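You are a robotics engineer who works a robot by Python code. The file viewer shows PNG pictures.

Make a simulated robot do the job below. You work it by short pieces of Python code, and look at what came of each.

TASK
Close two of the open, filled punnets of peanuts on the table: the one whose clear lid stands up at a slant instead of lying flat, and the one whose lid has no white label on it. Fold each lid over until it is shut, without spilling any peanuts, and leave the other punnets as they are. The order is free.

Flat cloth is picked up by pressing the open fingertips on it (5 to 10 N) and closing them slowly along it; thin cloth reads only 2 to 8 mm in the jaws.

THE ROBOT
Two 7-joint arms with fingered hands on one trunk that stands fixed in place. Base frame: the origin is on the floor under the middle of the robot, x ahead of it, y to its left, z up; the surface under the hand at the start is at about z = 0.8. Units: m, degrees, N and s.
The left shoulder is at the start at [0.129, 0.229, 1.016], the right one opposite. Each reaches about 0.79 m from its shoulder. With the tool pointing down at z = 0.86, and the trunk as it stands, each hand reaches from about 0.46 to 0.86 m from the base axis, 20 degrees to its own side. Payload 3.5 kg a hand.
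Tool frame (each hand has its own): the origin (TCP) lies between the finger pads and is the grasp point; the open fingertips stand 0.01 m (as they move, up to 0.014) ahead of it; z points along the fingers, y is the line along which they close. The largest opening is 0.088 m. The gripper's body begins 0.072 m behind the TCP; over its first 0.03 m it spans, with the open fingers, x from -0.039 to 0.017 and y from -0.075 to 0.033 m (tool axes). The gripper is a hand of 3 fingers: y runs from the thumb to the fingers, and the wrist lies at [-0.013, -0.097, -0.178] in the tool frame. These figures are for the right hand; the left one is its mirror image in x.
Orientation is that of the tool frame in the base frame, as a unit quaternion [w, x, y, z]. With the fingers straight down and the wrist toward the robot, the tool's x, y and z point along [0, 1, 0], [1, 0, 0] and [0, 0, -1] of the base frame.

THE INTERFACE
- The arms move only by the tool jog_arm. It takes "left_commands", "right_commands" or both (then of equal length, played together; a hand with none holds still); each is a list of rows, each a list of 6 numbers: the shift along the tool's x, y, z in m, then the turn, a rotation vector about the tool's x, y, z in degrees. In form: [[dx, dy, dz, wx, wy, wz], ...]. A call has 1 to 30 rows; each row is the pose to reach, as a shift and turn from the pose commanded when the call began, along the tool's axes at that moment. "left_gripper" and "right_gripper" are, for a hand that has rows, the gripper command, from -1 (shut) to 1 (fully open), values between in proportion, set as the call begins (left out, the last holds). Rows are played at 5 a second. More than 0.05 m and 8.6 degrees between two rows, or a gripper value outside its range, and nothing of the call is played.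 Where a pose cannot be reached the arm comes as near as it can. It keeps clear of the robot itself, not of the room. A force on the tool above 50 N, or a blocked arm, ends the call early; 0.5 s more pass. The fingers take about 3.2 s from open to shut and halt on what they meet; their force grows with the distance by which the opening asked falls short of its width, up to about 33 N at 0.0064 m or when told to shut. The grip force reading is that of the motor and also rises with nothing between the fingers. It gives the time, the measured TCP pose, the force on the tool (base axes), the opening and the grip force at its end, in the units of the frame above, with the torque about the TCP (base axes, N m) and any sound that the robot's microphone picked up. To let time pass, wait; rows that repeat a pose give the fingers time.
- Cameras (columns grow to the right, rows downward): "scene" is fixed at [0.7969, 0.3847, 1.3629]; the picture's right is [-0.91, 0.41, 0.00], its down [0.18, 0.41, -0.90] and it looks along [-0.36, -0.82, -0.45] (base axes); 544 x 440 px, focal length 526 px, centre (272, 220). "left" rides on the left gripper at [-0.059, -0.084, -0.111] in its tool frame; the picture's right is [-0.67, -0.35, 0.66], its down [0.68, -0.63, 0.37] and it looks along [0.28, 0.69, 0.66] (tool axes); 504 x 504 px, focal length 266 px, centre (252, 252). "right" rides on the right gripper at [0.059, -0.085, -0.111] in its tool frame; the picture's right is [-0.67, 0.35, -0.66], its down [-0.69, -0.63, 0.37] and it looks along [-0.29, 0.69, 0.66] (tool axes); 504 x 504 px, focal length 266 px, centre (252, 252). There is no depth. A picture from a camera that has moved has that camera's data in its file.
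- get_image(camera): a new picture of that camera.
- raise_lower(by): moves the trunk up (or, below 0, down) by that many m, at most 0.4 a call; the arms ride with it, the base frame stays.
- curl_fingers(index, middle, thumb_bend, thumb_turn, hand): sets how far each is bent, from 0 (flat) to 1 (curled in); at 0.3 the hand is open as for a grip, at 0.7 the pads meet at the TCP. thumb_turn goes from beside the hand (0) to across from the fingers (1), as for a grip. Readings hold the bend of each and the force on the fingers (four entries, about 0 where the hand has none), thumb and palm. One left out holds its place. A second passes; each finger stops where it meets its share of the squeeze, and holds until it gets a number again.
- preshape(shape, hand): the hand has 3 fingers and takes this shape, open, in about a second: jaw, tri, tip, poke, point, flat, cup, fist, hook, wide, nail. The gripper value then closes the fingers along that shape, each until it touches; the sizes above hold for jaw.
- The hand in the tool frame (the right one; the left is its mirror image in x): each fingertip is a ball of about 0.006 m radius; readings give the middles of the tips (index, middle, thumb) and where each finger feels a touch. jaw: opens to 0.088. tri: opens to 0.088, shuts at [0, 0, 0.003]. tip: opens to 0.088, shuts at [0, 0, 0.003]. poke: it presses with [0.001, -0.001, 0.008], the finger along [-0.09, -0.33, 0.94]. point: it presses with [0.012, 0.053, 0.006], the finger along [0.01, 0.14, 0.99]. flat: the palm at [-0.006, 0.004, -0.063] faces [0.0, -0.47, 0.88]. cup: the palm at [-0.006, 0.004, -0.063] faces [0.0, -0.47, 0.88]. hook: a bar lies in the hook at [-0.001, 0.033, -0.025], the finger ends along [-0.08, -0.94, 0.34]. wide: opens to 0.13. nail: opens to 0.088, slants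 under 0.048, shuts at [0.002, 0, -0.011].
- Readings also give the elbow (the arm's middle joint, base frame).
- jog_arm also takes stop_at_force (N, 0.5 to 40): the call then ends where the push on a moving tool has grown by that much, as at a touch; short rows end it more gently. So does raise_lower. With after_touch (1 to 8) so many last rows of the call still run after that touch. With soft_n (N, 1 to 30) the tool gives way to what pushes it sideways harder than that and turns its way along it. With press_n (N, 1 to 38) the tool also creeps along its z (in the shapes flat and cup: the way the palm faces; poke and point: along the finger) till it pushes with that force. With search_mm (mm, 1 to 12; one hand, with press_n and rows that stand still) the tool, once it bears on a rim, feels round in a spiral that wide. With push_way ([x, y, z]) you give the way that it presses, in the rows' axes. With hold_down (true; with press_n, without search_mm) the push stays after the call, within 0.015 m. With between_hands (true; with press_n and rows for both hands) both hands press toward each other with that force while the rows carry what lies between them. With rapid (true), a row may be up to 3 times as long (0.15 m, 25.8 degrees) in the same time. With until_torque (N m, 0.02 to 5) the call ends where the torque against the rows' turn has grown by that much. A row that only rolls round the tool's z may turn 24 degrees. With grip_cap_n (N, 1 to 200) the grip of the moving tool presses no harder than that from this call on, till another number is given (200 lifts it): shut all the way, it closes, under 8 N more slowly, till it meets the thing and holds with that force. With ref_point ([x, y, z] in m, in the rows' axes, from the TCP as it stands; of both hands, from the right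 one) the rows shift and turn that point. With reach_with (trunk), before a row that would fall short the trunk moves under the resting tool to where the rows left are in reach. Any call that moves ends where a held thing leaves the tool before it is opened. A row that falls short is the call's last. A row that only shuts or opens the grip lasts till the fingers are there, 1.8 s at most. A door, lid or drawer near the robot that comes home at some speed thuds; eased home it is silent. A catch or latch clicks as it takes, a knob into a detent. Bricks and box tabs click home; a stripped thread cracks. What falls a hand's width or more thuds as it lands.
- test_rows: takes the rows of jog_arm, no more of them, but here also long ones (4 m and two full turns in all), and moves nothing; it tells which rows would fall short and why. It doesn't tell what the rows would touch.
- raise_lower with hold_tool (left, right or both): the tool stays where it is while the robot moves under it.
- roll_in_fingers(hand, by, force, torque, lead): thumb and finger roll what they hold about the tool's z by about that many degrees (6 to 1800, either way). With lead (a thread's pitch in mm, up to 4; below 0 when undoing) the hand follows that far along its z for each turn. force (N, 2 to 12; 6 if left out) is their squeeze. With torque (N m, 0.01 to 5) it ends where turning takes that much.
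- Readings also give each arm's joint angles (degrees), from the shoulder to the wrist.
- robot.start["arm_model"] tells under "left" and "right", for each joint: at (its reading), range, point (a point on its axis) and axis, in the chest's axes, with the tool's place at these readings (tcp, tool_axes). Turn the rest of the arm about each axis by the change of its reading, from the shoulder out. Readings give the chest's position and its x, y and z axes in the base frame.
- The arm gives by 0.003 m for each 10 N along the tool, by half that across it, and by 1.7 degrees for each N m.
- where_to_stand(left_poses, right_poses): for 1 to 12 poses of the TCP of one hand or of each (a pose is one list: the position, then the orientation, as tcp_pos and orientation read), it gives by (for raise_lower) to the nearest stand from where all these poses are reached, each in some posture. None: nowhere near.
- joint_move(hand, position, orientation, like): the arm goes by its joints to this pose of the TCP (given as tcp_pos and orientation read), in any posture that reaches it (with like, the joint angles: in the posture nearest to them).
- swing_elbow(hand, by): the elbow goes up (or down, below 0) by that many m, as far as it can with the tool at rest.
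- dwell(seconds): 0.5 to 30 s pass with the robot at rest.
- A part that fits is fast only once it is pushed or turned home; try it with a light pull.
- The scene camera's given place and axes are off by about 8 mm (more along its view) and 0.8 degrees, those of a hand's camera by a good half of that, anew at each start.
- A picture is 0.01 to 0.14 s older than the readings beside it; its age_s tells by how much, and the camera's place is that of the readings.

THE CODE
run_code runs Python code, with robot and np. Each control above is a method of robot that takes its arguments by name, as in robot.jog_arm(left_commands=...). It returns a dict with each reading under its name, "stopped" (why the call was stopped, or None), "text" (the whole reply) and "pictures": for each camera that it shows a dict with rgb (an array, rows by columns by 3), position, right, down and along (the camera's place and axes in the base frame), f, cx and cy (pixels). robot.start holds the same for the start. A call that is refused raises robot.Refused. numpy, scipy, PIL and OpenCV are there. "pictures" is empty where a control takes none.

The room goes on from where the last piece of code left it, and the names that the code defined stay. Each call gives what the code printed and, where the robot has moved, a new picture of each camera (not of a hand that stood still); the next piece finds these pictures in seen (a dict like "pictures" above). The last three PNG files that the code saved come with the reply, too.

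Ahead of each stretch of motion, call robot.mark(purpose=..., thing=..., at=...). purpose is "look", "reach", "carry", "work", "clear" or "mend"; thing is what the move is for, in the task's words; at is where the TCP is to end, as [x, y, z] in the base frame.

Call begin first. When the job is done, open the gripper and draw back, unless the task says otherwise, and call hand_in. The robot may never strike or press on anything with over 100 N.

Request:
begin()

```text
The code runs in /workdir/runs/start0.
time: 0.0
left_tcp_pos: [0.4647, -0.0425, 1.1952]
left_orientation: [-0.001, 0.707, 0.707, 0.0]
left_ft_force: [0.1, -0.9, -0.4]
left_wrist_torque: [0.02, -0.03, 0.02]
left_grip_width: 0.0878
left_grasp_force: 0.1
left_shape: jaw
left_bend: [0.3, 0.3, 0.3, 0.97]
left_finger forces: [0.0, 0.0, 0.1, 0.0, 0.0, 0.1]
left_fingertips: [[-0.0052, 0.0492, 0.0021], [0.0087, 0.0502, 0.0029], [-0.0003, -0.0503, 0.0003]]
left_joint angles: [168.3, 39.7, -89.9, 75.2, -107.3, 115.9, -148.8]
left_elbow: [0.2838, 0.2279, 1.2743]
right_tcp_pos: [0.3195, -0.3958, 1.1171]
right_orientation: [-0.002, 0.707, 0.708, 0.0]
right_ft_force: [-0.4, 0.2, 0.1]
right_wrist_torque: [-0.03, 0.02, -0.01]
right_grip_width: 0.0877
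right_grasp_force: 0.1
right_shape: jaw
right_bend: [0.3, 0.3, 0.3, 0.97]
right_finger forces: [0.0, 0.0, 0.0, 0.0, 0.0, 0.0]
right_fingertips: [[0.0041, 0.0489, 0.0017], [-0.0088, 0.0499, 0.0025], [-0.0003, -0.0496, 0.0013]]
right_joint angles: [-46.3, 94.6, 128.1, 114.1, 164.3, -137.1, 84.3]
right_elbow: [0.0864, -0.5304, 1.0748]
trunk travel left (down, up): [-0.088, 0.367]
chest position: [0.0773, -0.0023, 0.9937]
chest axes: [[0.9376, 0.0008, -0.3477], [-0.0002, 1.0, 0.0017], [0.3477, -0.0015, 0.9376]]
at 0 s; pictures: scene, right, left
```

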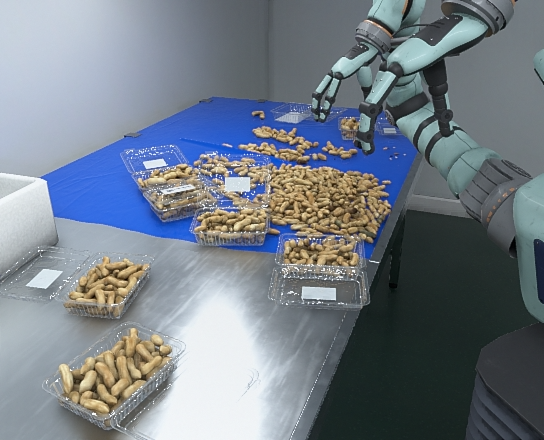

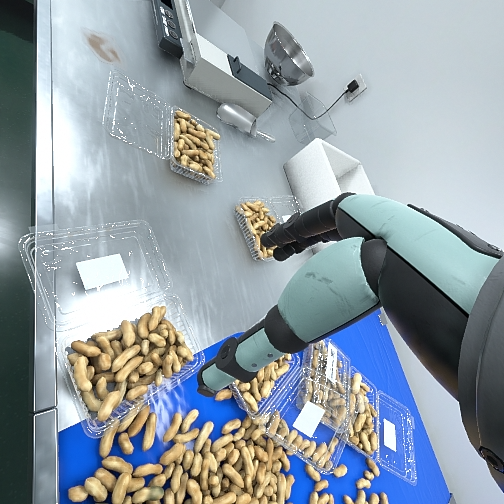

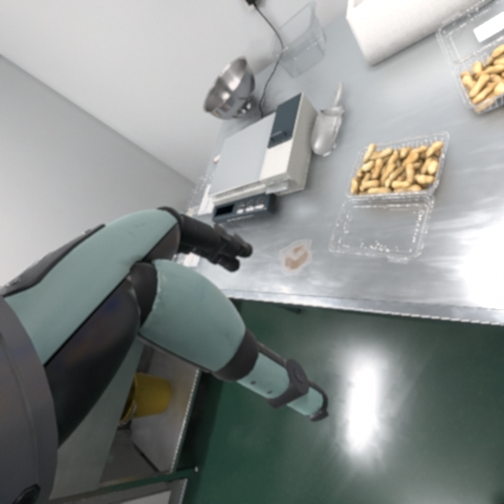

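```python
from PIL import Image
import json
S=robot.start
print(S.keys())
for k,p in S['pictures'].items():
    print(k,{a:(np.round(b,4).tolist() if a!='rgb' else b.shape) for a,b in p.items()})
print(json.dumps(S['arm_model'],default=lambda o:np.array(o).tolist()))
def up(img,name,box=None,s=2):
    im=Image.fromarray(img)
    if box: im=im.crop(box)
    im=im.resize((int(im.width*s),int(im.height*s)),Image.LANCZOS); im.save(name)
for k,p in S['pictures'].items(): up(p['rgb'],k+'.png',s=2.5)
```

```text
dict_keys(['stopped', 'text', 'time', 'left_tcp_pos', 'left_orientation', 'left_ft_force', 'left_wrist_torque', 'left_grip_width', 'left_grasp_force', 'left_shape', 'left_bend', 'left_finger forces', 'left_fingertips', 'left_joint angles', 'left_elbow', 'right_tcp_pos', 'right_orientation', 'right_ft_force', 'right_wrist_torque', 'right_grip_width', 'right_grasp_force', 'right_shape', 'right_bend', 'right_finger forces', 'right_fingertips', 'right_joint angles', 'right_elbow', 'trunk travel left (down, up)', 'chest position', 'chest axes', 'pictures', 'arm_model'])
scene {'position': [0.7969, 0.3847, 1.3629], 'right': [-0.9142, 0.4052, 0.0], 'down': [0.1804, 0.4071, -0.8954], 'along': [-0.3628, -0.8186, -0.4453], 'f': 526.4, 'cx': 272.0, 'cy': 220.0, 'age_s': 0.067, 'rgb': (440, 544, 3)}
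right {'position': [0.2357, -0.3389, 1.2283], 'right': [0.3485, -0.6698, 0.6557], 'down': [-0.6292, -0.6856, -0.3661], 'along': [0.6948, -0.2849, -0.6604], 'f': 266.3, 'cx': 252.0, 'cy': 252.0, 'age_s': 0.026, 'rgb': (504, 504, 3)}
left {'position': [0.382, -0.1014, 1.3046], 'right': [-0.3489, -0.6698, -0.6554], 'down': [-0.6301, 0.6854, -0.3651], 'along': [0.6938, 0.2856, -0.6611], 'f': 266.3, 'cx': 252.0, 'cy': 252.0, 'age_s': 0.03, 'rgb': (504, 504, 3)}
{"left": {"at": [168.29, 39.68, -89.87, 75.22, -107.28, 115.89, -148.78], "range": [[-66.0, 170.0], [-23.0, 147.0], [-147.0, 147.0], [2.0, 144.0], [-164.0, 164.0], [-164.0, 164.0], [-172.0, 172.0]], "point": [[0.0365, 0.1747, 0.0001], [0.0405, 0.2305, 0.0376], [0.0572, 0.2394, 0.126], [0.0982, 0.2317, 0.3346], [0.1137, 0.1563, 0.3918], [0.1368, -0.0255, 0.4566], [0.1832, -0.0256, 0.427]], "axis": [[0.0004, -0.9558, -0.294], [-0.9798, -0.0591, 0.1908], [-0.1844, -0.0995, -0.9778], [0.98, 0.0568, -0.1906], [-0.1191, 0.9352, -0.3335], [-0.18, 0.7421, 0.6456], [-0.8432, 0.0018, 0.5377]], "slides": [false, false, false, false, false, false, false], "tcp": [0.2898, -0.0386, 0.3239], "tool_axes": [[0.0006, 1.0, -0.0023], [0.9368, 0.0003, 0.3498], [0.3498, -0.0024, -0.9368]]}, "right": {"at": [-46.34, 94.61, 128.07, 114.08, 164.34, -137.11, 84.29], "range": [[-66.0, 170.0], [-23.0, 147.0], [-147.0, 147.0], [2.0, 144.0], [-164.0, 164.0], [-164.0, 164.0], [-172.0, 172.0]], "point": [[0.0363, -0.1714, 0.0006], [0.0219, -0.2369, 0.0066], [0.0075, -0.3251, 0.0197], [-0.0222, -0.5273, 0.0789], [-0.0084, -0.5046, 0.171], [0.0267, -0.4047, 0.3341], [0.0731, -0.4048, 0.3045]], "axis": [[-0.0015, -0.9549, 0.297], [-0.6925, 0.2153, 0.6885], [-0.1586, -0.9765, 0.1458], [-0.9791, 0.1746, 0.104], [0.1806, 0.5137, 0.8387], [0.885, -0.0849, 0.4577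], [0.8431, -0.001, -0.5377]], "slides": [false, false, false, false, false, false, false], "tcp": [0.1797, -0.3923, 0.2013], "tool_axes": [[-0.0003, 1.0, -0.0024], [0.9368, 0.0011, 0.3498], [0.3498, -0.0021, -0.9368]]}}
at 0 s; pictures: scene.png, right.png, left.png
```

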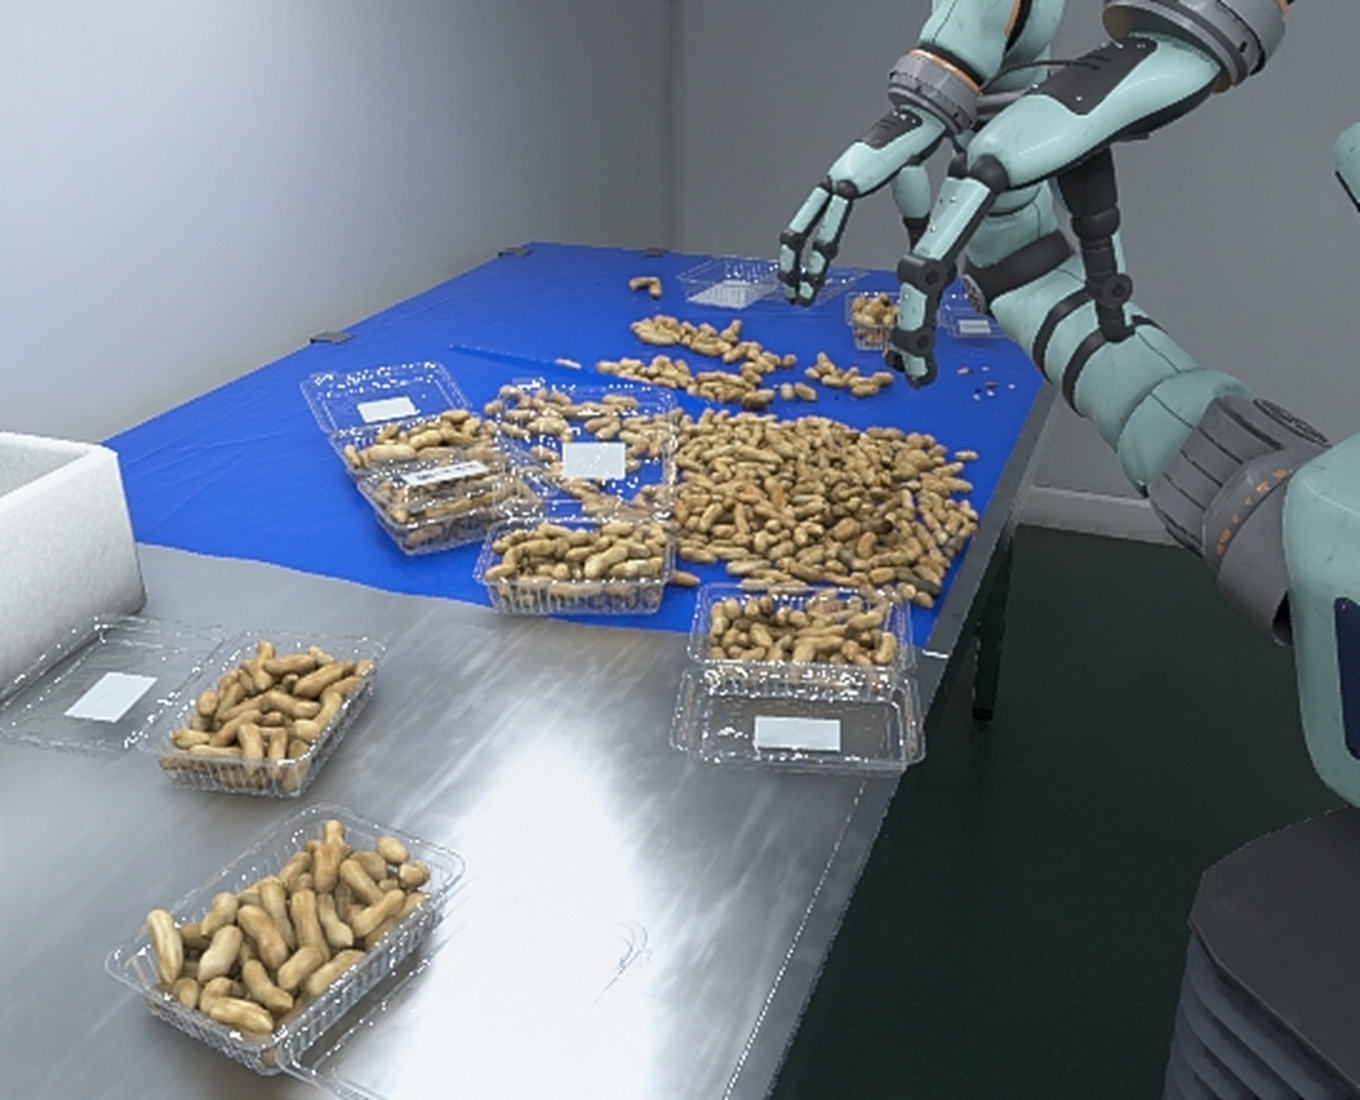

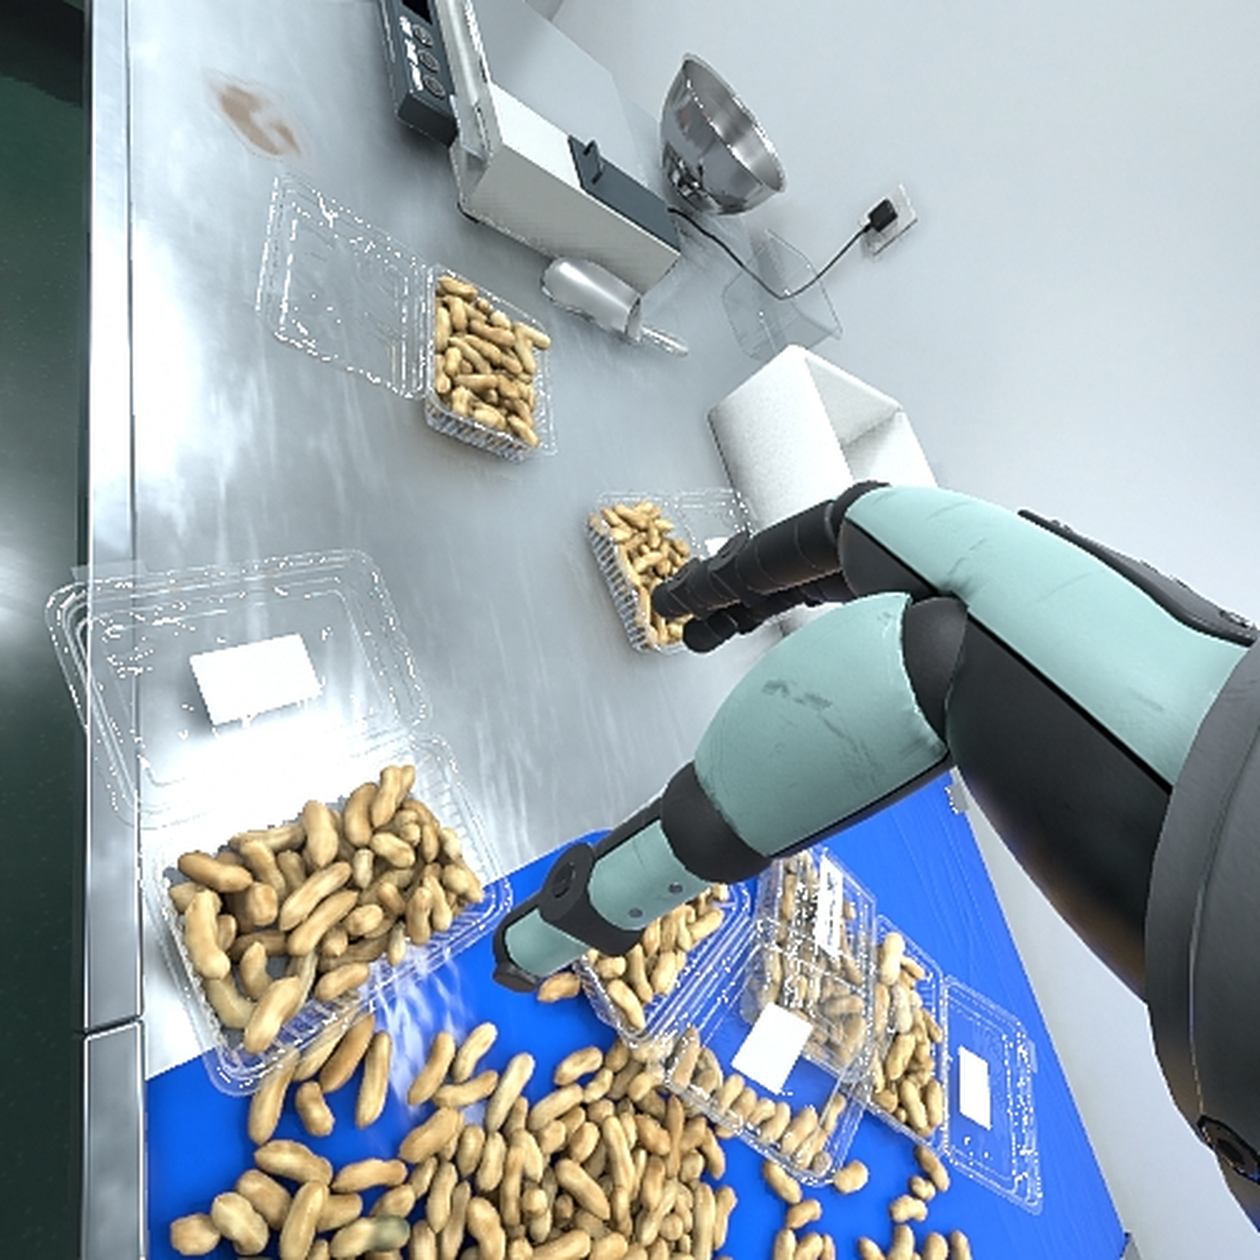

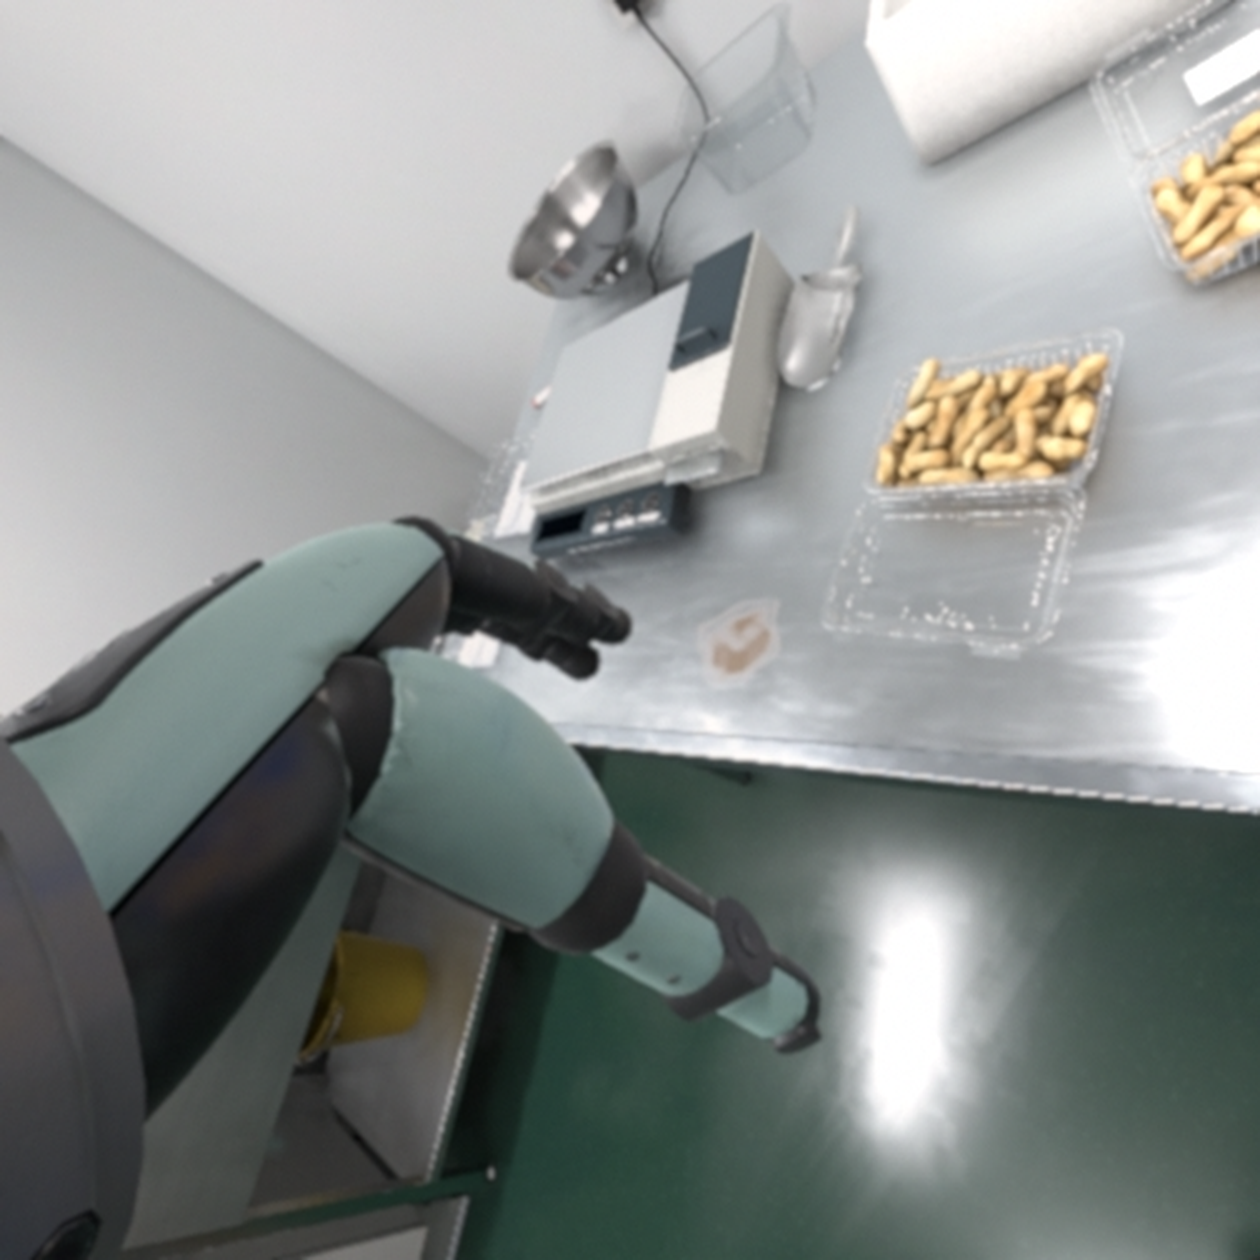

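```python
P0=S['pictures']
def grid(img,name,box,s,step=10):
    from PIL import ImageDraw
    im=Image.fromarray(img).crop(box)
    im=im.resize((int(im.width*s),int(im.height*s)),Image.BICUBIC)
    d=ImageDraw.Draw(im)
    for x in range((box[0]//step+1)*step,box[2],step):
        X=(x-box[0])*s; d.line([(X,0),(X,8)],fill=(255,0,0)); d.text((X+1,8),str(x),fill=(255,0,0))
    for y in range((box[1]//step+1)*step,box[3],step):
        Y=(y-box[1])*s; d.line([(0,Y),(8,Y)],fill=(255,0,0)); d.text((9,Y-5),str(y),fill=(255,0,0))
    im.save(name); return im
grid(P0['scene']['rgb'],'a.png',(110,130,300,260),7)
grid(P0['right']['rgb'],'b.png',(210,325,430,495),6)
grid(P0['scene']['rgb'],'c.png',(30,310,290,440),5)
```

```text
at 0 s; pictures: a.png, b.png, c.png
```

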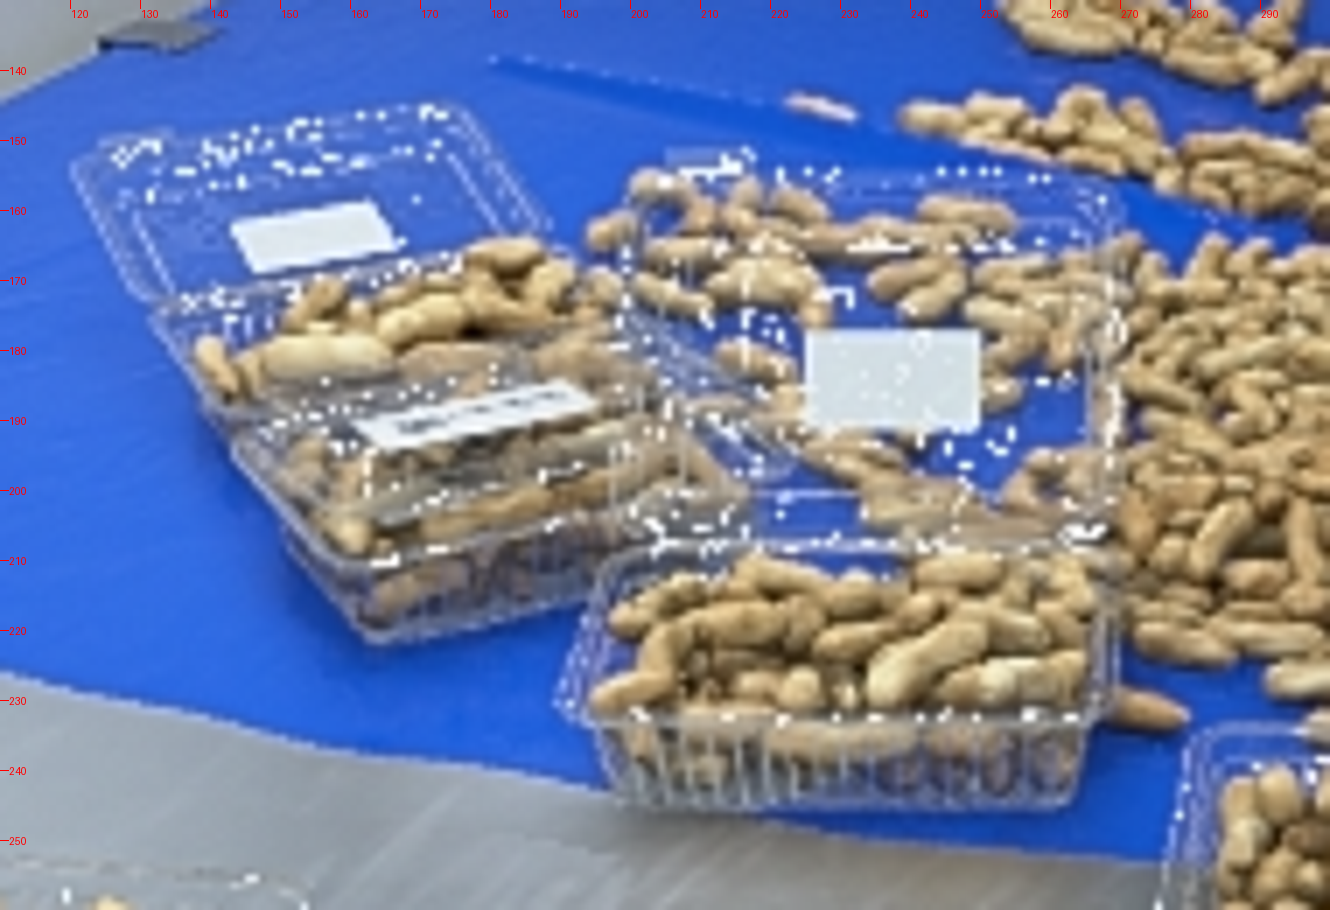

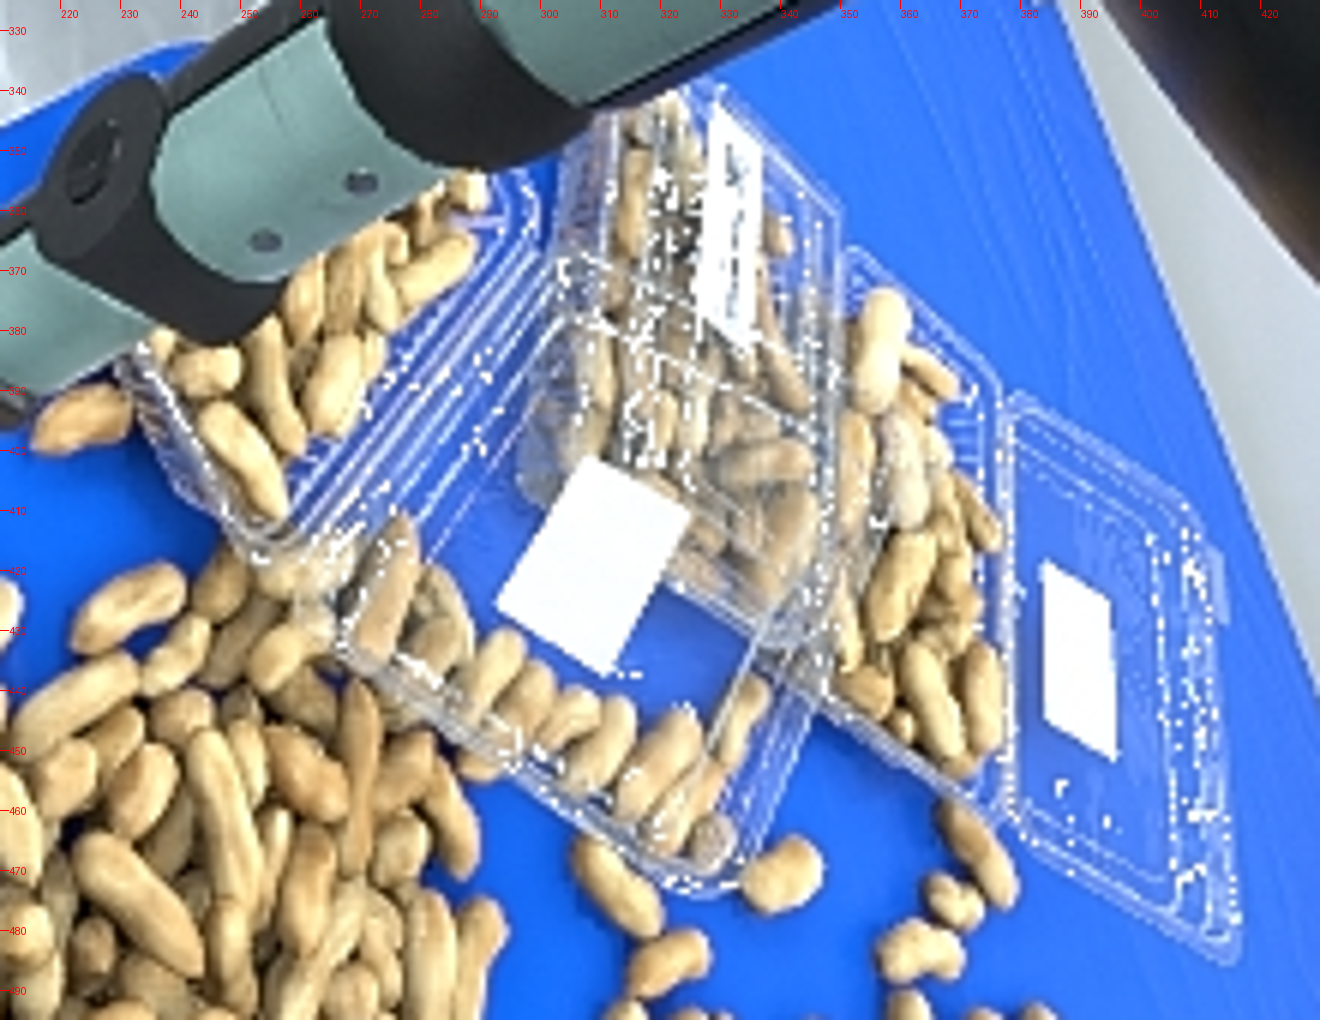

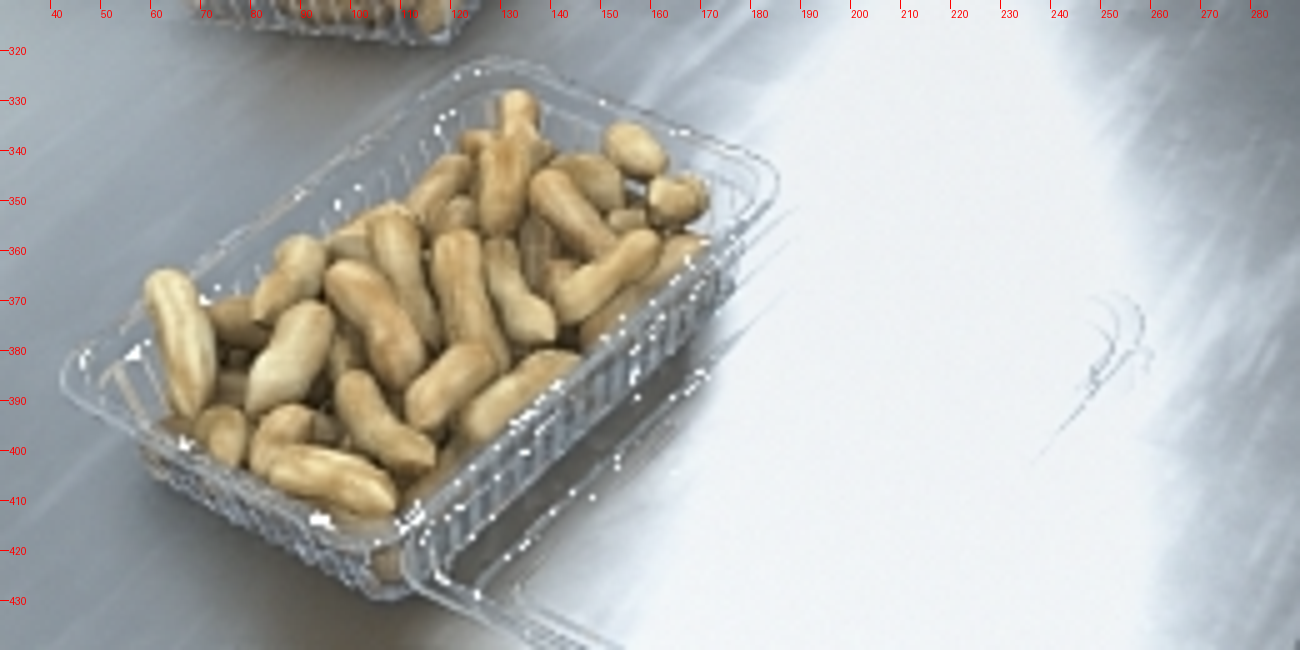

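```python
grid(P0['right']['rgb'],'a.png',(90,60,240,195),8)
grid(P0['left']['rgb'],'b.png',(320,120,460,275),8)
grid(P0['right']['rgb'],'c.png',(10,210,220,450),5)
```

```text
at 0 s; pictures: a.png, b.png, c.png
```

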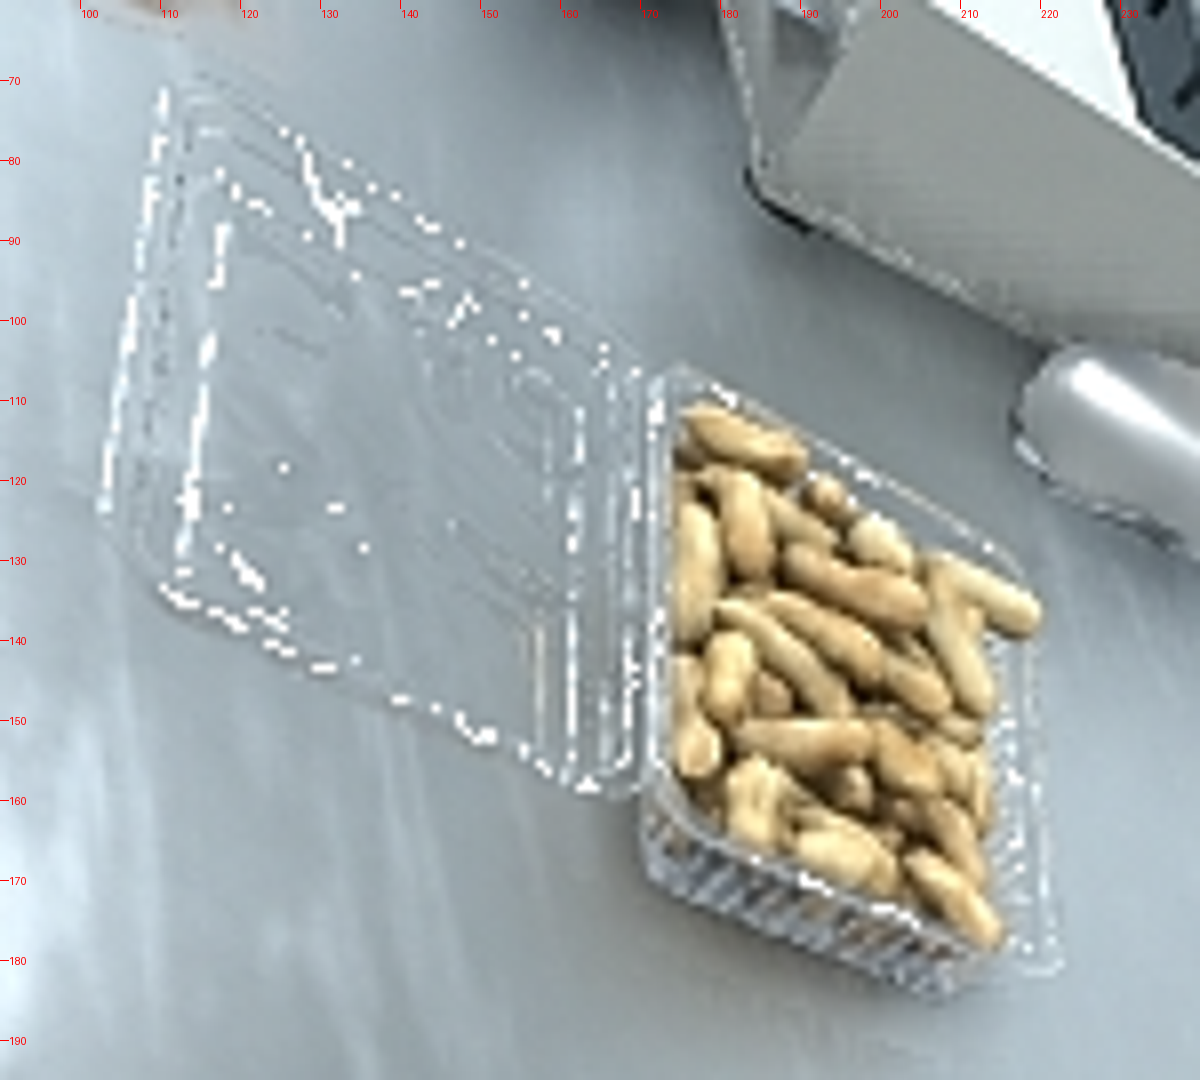

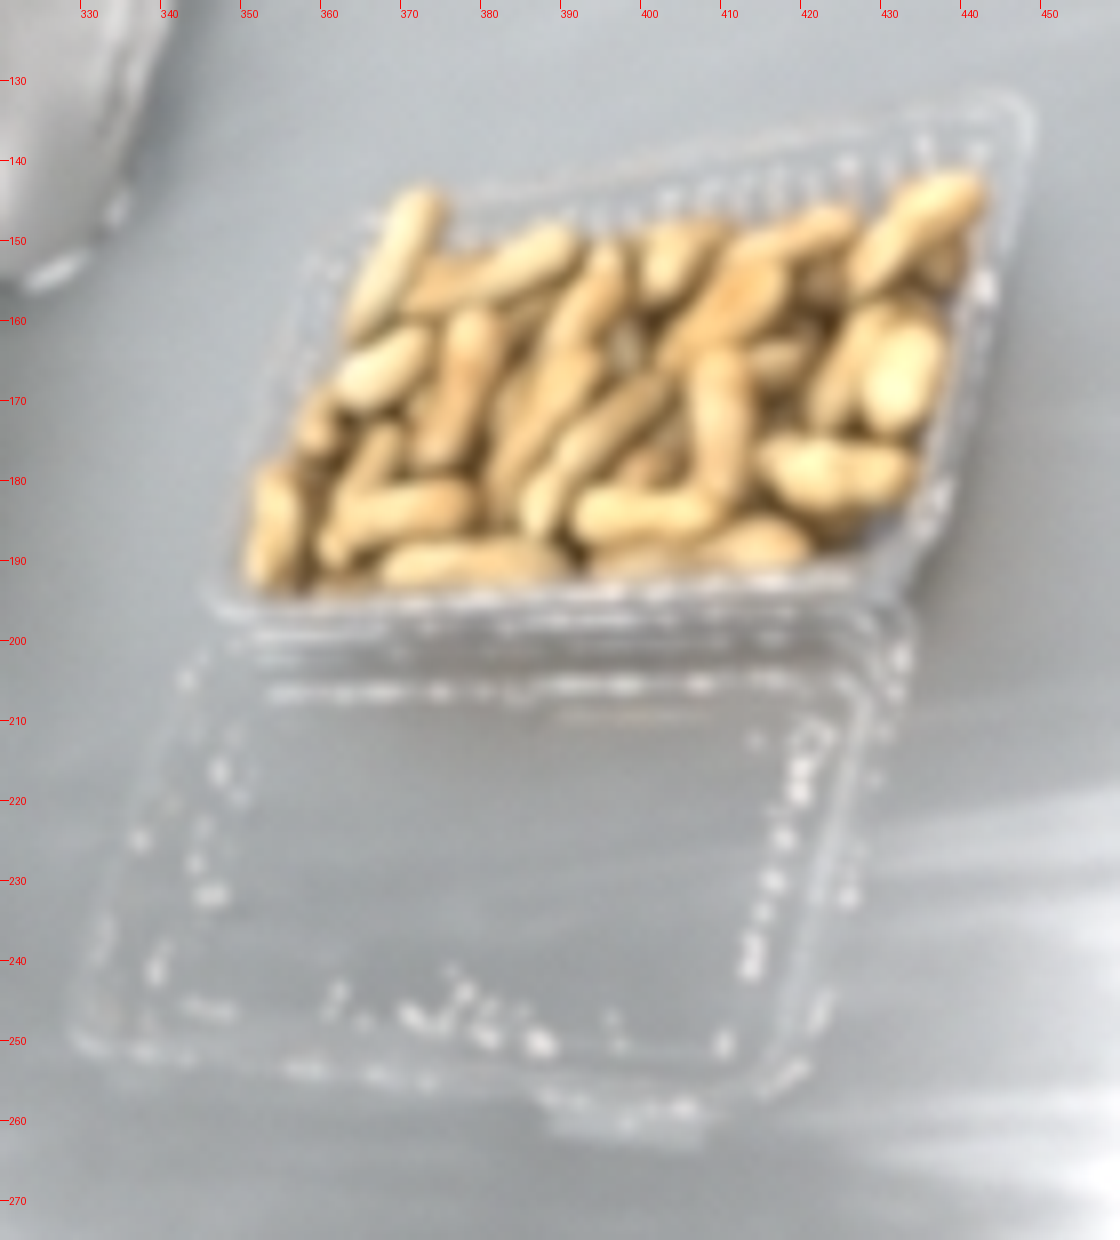

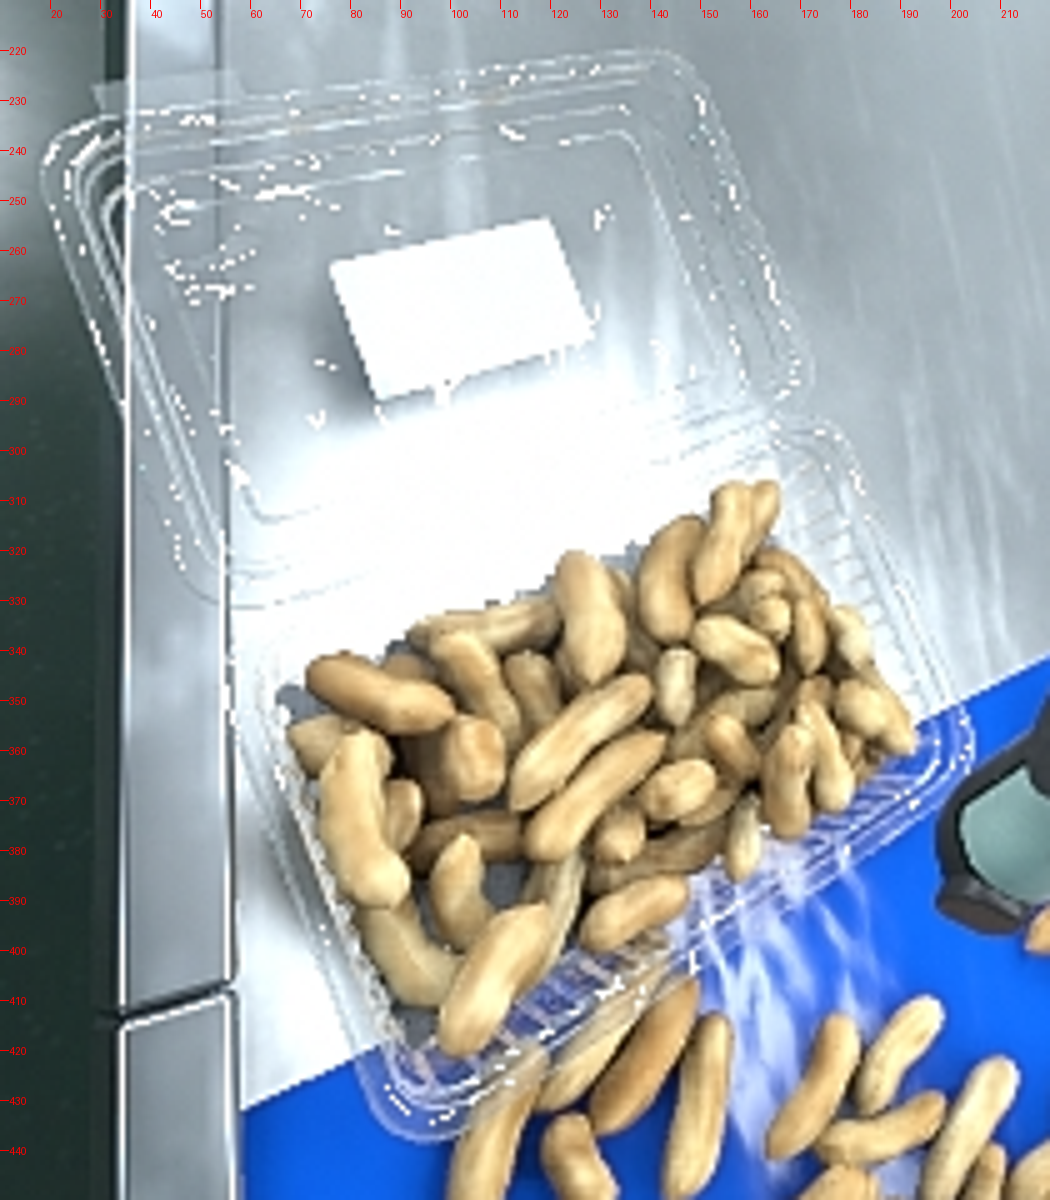

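```python
def ray(p,uv):
    d=np.array(p['along'])+np.array(p['right'])*(uv[0]-p['cx'])/p['f']+np.array(p['down'])*(uv[1]-p['cy'])/p['f']
    return np.array(p['position']),d/np.linalg.norm(d)
def tri(obs):
    A=np.zeros((3,3));b=np.zeros(3)
    for p,uv in obs:
        o,d=ray(p,uv);M=np.eye(3)-np.outer(d,d);A+=M;b+=M@o
    X=np.linalg.solve(A,b)
    return X,[np.round(proj(p,X)-uv,1).tolist() for p,uv in obs]
def proj(p,X):
    v=np.array(X)-np.array(p['position']);z=v@np.array(p['along'])
    return np.stack([p['cx']+p['f']*(v@np.array(p['right']))/z,p['cy']+p['f']*(v@np.array(p['down']))/z],-1)
def onz(p,uv,z):
    o,d=ray(p,uv);return o+d*(z-o[2])/d[2]
sc,rc,lc=P0['scene'],P0['right'],P0['left']
np.set_printoptions(precision=4,suppress=True)
obsA={'c1':[(sc,(128,319)),(rc,(223,184)),(lc,(451,129))],
'c2':[(sc,(190,344)),(rc,(170,161)),(lc,(433,195))],
'c3':[(sc,(105,424)),(rc,(171,104)),(lc,(345,199))],
'c4':[(sc,(37,385)),(rc,(218,131)),(lc,(359,148))],
'l1':[(sc,(263,370)),(rc,(102,131)),(lc,(421,260))],
'l2':[(rc,(111,66)),(lc,(327,252))],
'tipnut':[(sc,(63,366)),(rc,(218,137)),(lc,(373,146))],
'bot c3':[(sc,(106,431))],
}
for k,o in obsA.items():
    if len(o)>1: print(k,*tri(o))
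obsD={'lab tl':[(sc,(225,177)),(rc,(325,410))],'lab tr':[(sc,(250,177)),(rc,(311,438))],'lab br':[(sc,(250,191.5)),(rc,(292.5,425.5))],'lab bl':[(sc,(225,191.5)),(rc,(308,400.5))],
'hinge r':[(sc,(270,208)),(rc,(254,422))],'hinge l':[(sc,(198,208)),(rc,(303,361))],'lid tr':[(sc,(271,155)),(rc,(330,478))],
'F lab tl':[(sc,(142.5,162)),(rc,(395,425))],'F lab tr':[(sc,(163,158.5)),(rc,(396,452))],'F lab br':[(sc,(167,165.5)),(rc,(384,445))],'F lab bl':[(sc,(146,169)),(rc,(383.5,418.5))],
'C lab1':[(sc,(302,287)),(rc,(129,278))],'C lab2':[(sc,(336,288)),(rc,(86,290))],'C lab3':[(sc,(336,300)),(rc,(76,263))],'C lab4':[(sc,(302,299)),(rc,(119,253.5))],
'table joint':[(sc,(369,260.5)),(rc,(56,407))]}
for k,o in obsD.items(): print(k,*tri(o))
```

```text
c1 [ 0.731  -0.3577  0.834 ] [[-2.1, -2.2], [-3.0, 0.6], [-0.2, -1.2]]
c2 [ 0.6558 -0.2509  0.8346] [[-1.9, -0.8], [-4.3, -0.3], [0.8, -3.1]]
c3 [ 0.7965 -0.1536  0.8268] [[-1.7, -2.0], [-3.9, 0.7], [-0.9, -2.4]]
c4 [ 0.873  -0.2583  0.8292] [[-1.0, -0.7], [-2.5, 0.1], [0.1, -2.2]]
l1 [ 0.579  -0.1532  0.839 ] [[-4.1, -2.6], [-6.4, 0.2], [-1.0, -1.6]]
l2 [ 0.7173 -0.0526  0.8395] [[-4.7, -0.4], [-0.4, -3.9]]
tipnut [ 0.836  -0.2717  0.84  ] [[-1.1, -1.1], [-2.8, 0.4], [-0.2, -2.3]]
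lab tl [ 0.426  -0.7407  0.8989] [[-1.7, -2.7], [-4.5, 0.6]]
lab tr [ 0.3716 -0.7171  0.8989] [[-2.0, -2.8], [-5.2, 0.8]]
lab br [ 0.38   -0.7006  0.8699] [[-2.5, -3.1], [-5.7, 1.1]]
lab bl [ 0.4338 -0.7254  0.8697] [[-2.2, -3.1], [-5.0, 0.8]]
hinge r [ 0.3553 -0.6405  0.8467] [[-3.0, -2.9], [-6.1, 1.6]]
hinge l [ 0.5067 -0.7126  0.8465] [[-2.5, -3.6], [-5.0, 0.8]]
lid tr [ 0.3231 -0.7017  0.9528] [[-2.0, -3.0], [-6.5, 0.7]]
F lab tl [ 0.5589 -1.0846  0.8441] [[-1.3, -3.1], [-4.1, -0.1]]
F lab tr [ 0.4986 -1.0853  0.8453] [[-1.2, -2.9], [-4.2, -0.1]]
F lab br [ 0.4969 -1.0484  0.8356] [[-1.3, -2.9], [-4.1, -0.0]]
F lab bl [ 0.5572 -1.0493  0.8338] [[-1.3, -2.9], [-3.8, 0.0]]
C lab1 [ 0.4204 -0.3497  0.8191] [[-4.9, -2.5], [-7.4, 1.2]]
C lab2 [ 0.3674 -0.319   0.8205] [[-5.9, -2.2], [-10.1, 1.6]]
C lab3 [ 0.3874 -0.2845  0.8214] [[-6.0, -2.2], [-10.0, 1.0]]
C lab4 [ 0.4393 -0.3135  0.8208] [[-5.4, -2.7], [-7.8, 0.9]]
table joint [ 0.2489 -0.3899  0.811 ] [[-5.7, -1.5], [-13.0, 4.6]]
at 0 s; pictures: none, as the robot has not moved
```

```python
from scipy.spatial.transform import Rotation as Rot
def Rq(q): return Rot.from_quat([q[1],q[2],q[3],q[0]]).as_matrix()
def tips(r,h): return np.array(r[h+'_tcp_pos'])+np.array(r[h+'_fingertips'])@Rq(r[h+'_orientation']).T
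from PIL import ImageDraw
def overlay(p,name,box,s,pts=(),lines=(),step=10):
    im=grid(p['rgb'],name,box,s,step); d=ImageDraw.Draw(im)
    for X in pts:
        u=(proj(p,X)-box[:2])*s; d.ellipse([u[0]-3,u[1]-3,u[0]+3,u[1]+3],outline=(255,0,0))
    for L in lines:
        u=(proj(p,np.array(L))-box[:2])*s; d.line([tuple(a) for a in u],fill=(255,0,255))
    im.save(name)
for h in ('left','right'):
    print(h,tips(S,h),proj(sc,tips(S,h)),proj(P0[h],tips(S,h)))
overlay(sc,'a.png',(295,60,415,170),9,list(tips(S,'left'))+list(tips(S,'right')))
overlay(rc,'b.png',(180,210,330,410),6,list(tips(S,'right')))
overlay(lc,'c.png',(200,220,350,430),6,list(tips(S,'left')))
```

```text
left [[ 0.5139 -0.0477  1.193 ]
 [ 0.5149 -0.0338  1.1922]
 [ 0.4144 -0.0428  1.195 ]] [[354.5916 145.8535]
 [361.1677 150.8402]
 [436.8408 133.4274]] [[238.9341 243.797 ]
 [226.1876 257.1892]
 [302.7757 394.5197]]
right [[ 0.3684 -0.3916  1.1153]
 [ 0.3694 -0.4045  1.1144]
 [ 0.2699 -0.3962  1.1159]] [[317.0785 119.7581]
 [313.0032 118.428 ]
 [364.5742 112.6173]] [[262.9042 243.2723]
 [274.651  255.6349]
 [197.4714 389.2078]]
at 0 s; pictures: a.png, b.png, c.png
```

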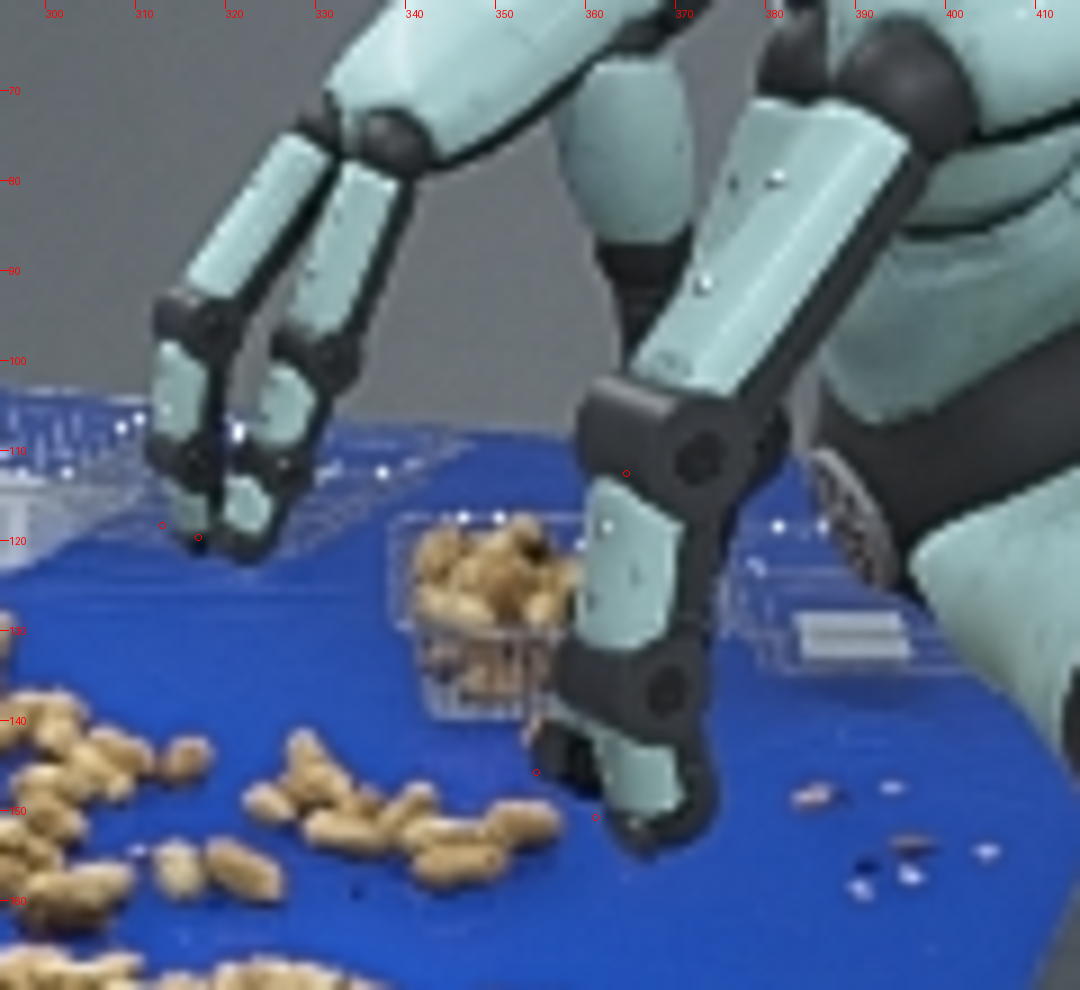

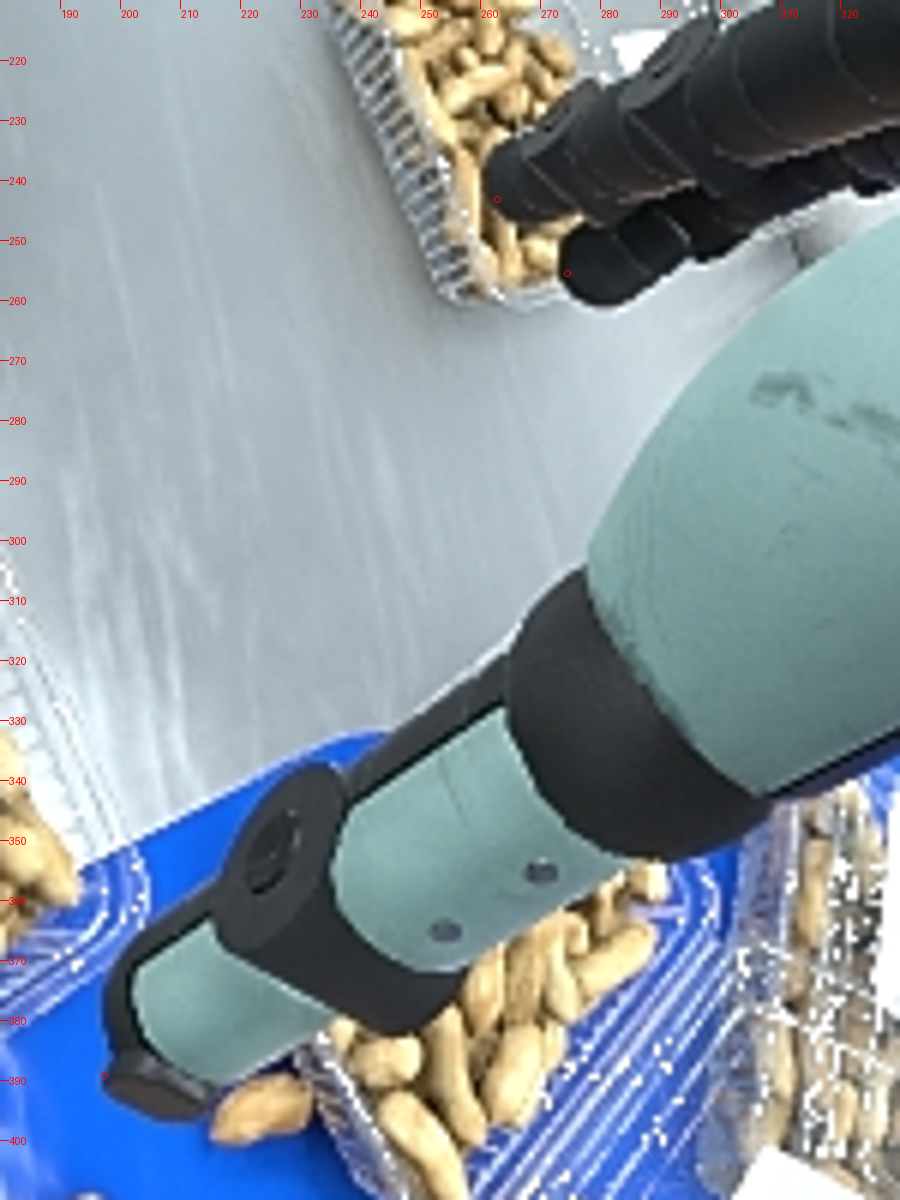

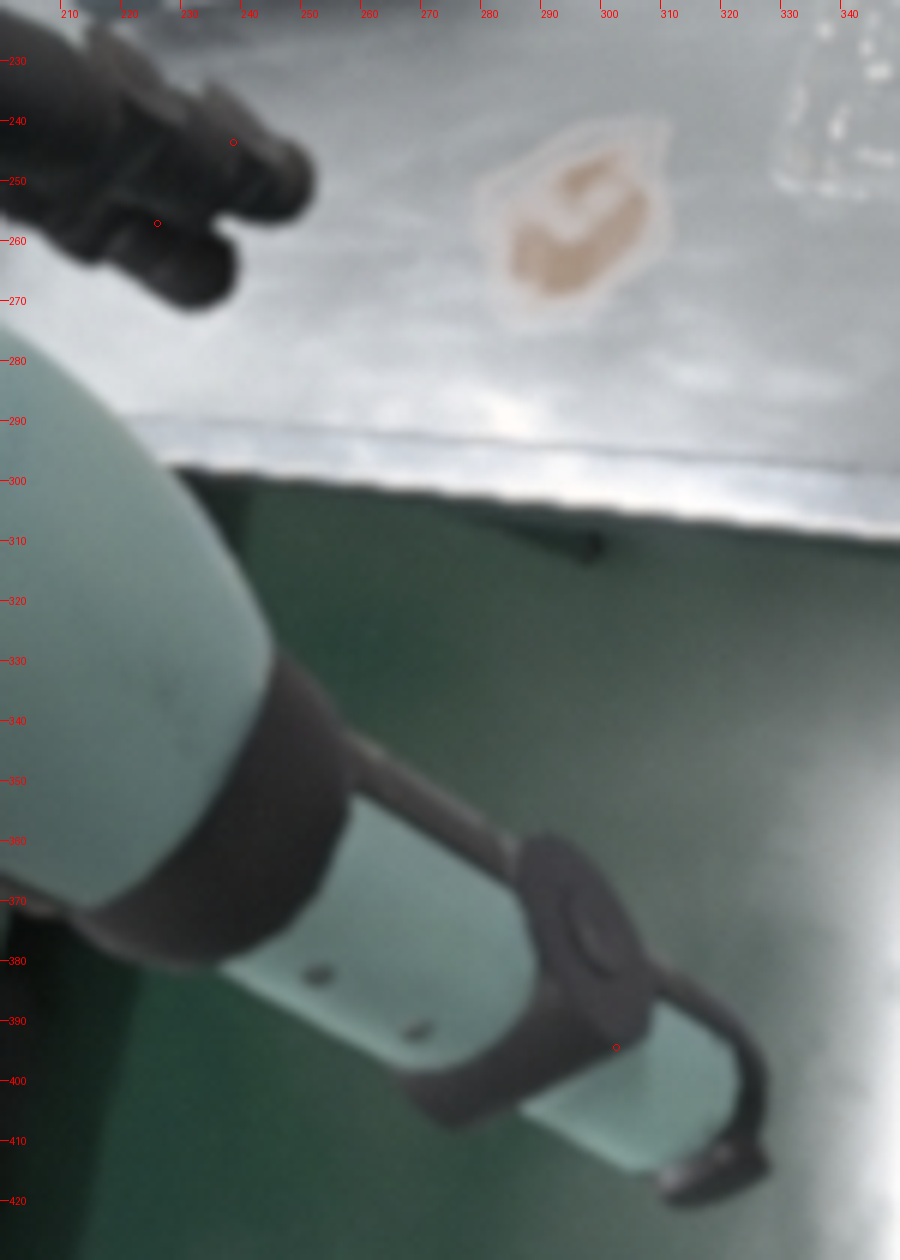

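```python
grid(rc['rgb'],'a.png',(70,0,380,240),4)
grid(lc['rgb'],'b.png',(190,0,504,280),4)
grid(sc['rgb'],'c.png',(0,160,200,330),6)
```

```text
at 0 s; pictures: a.png, b.png, c.png
```

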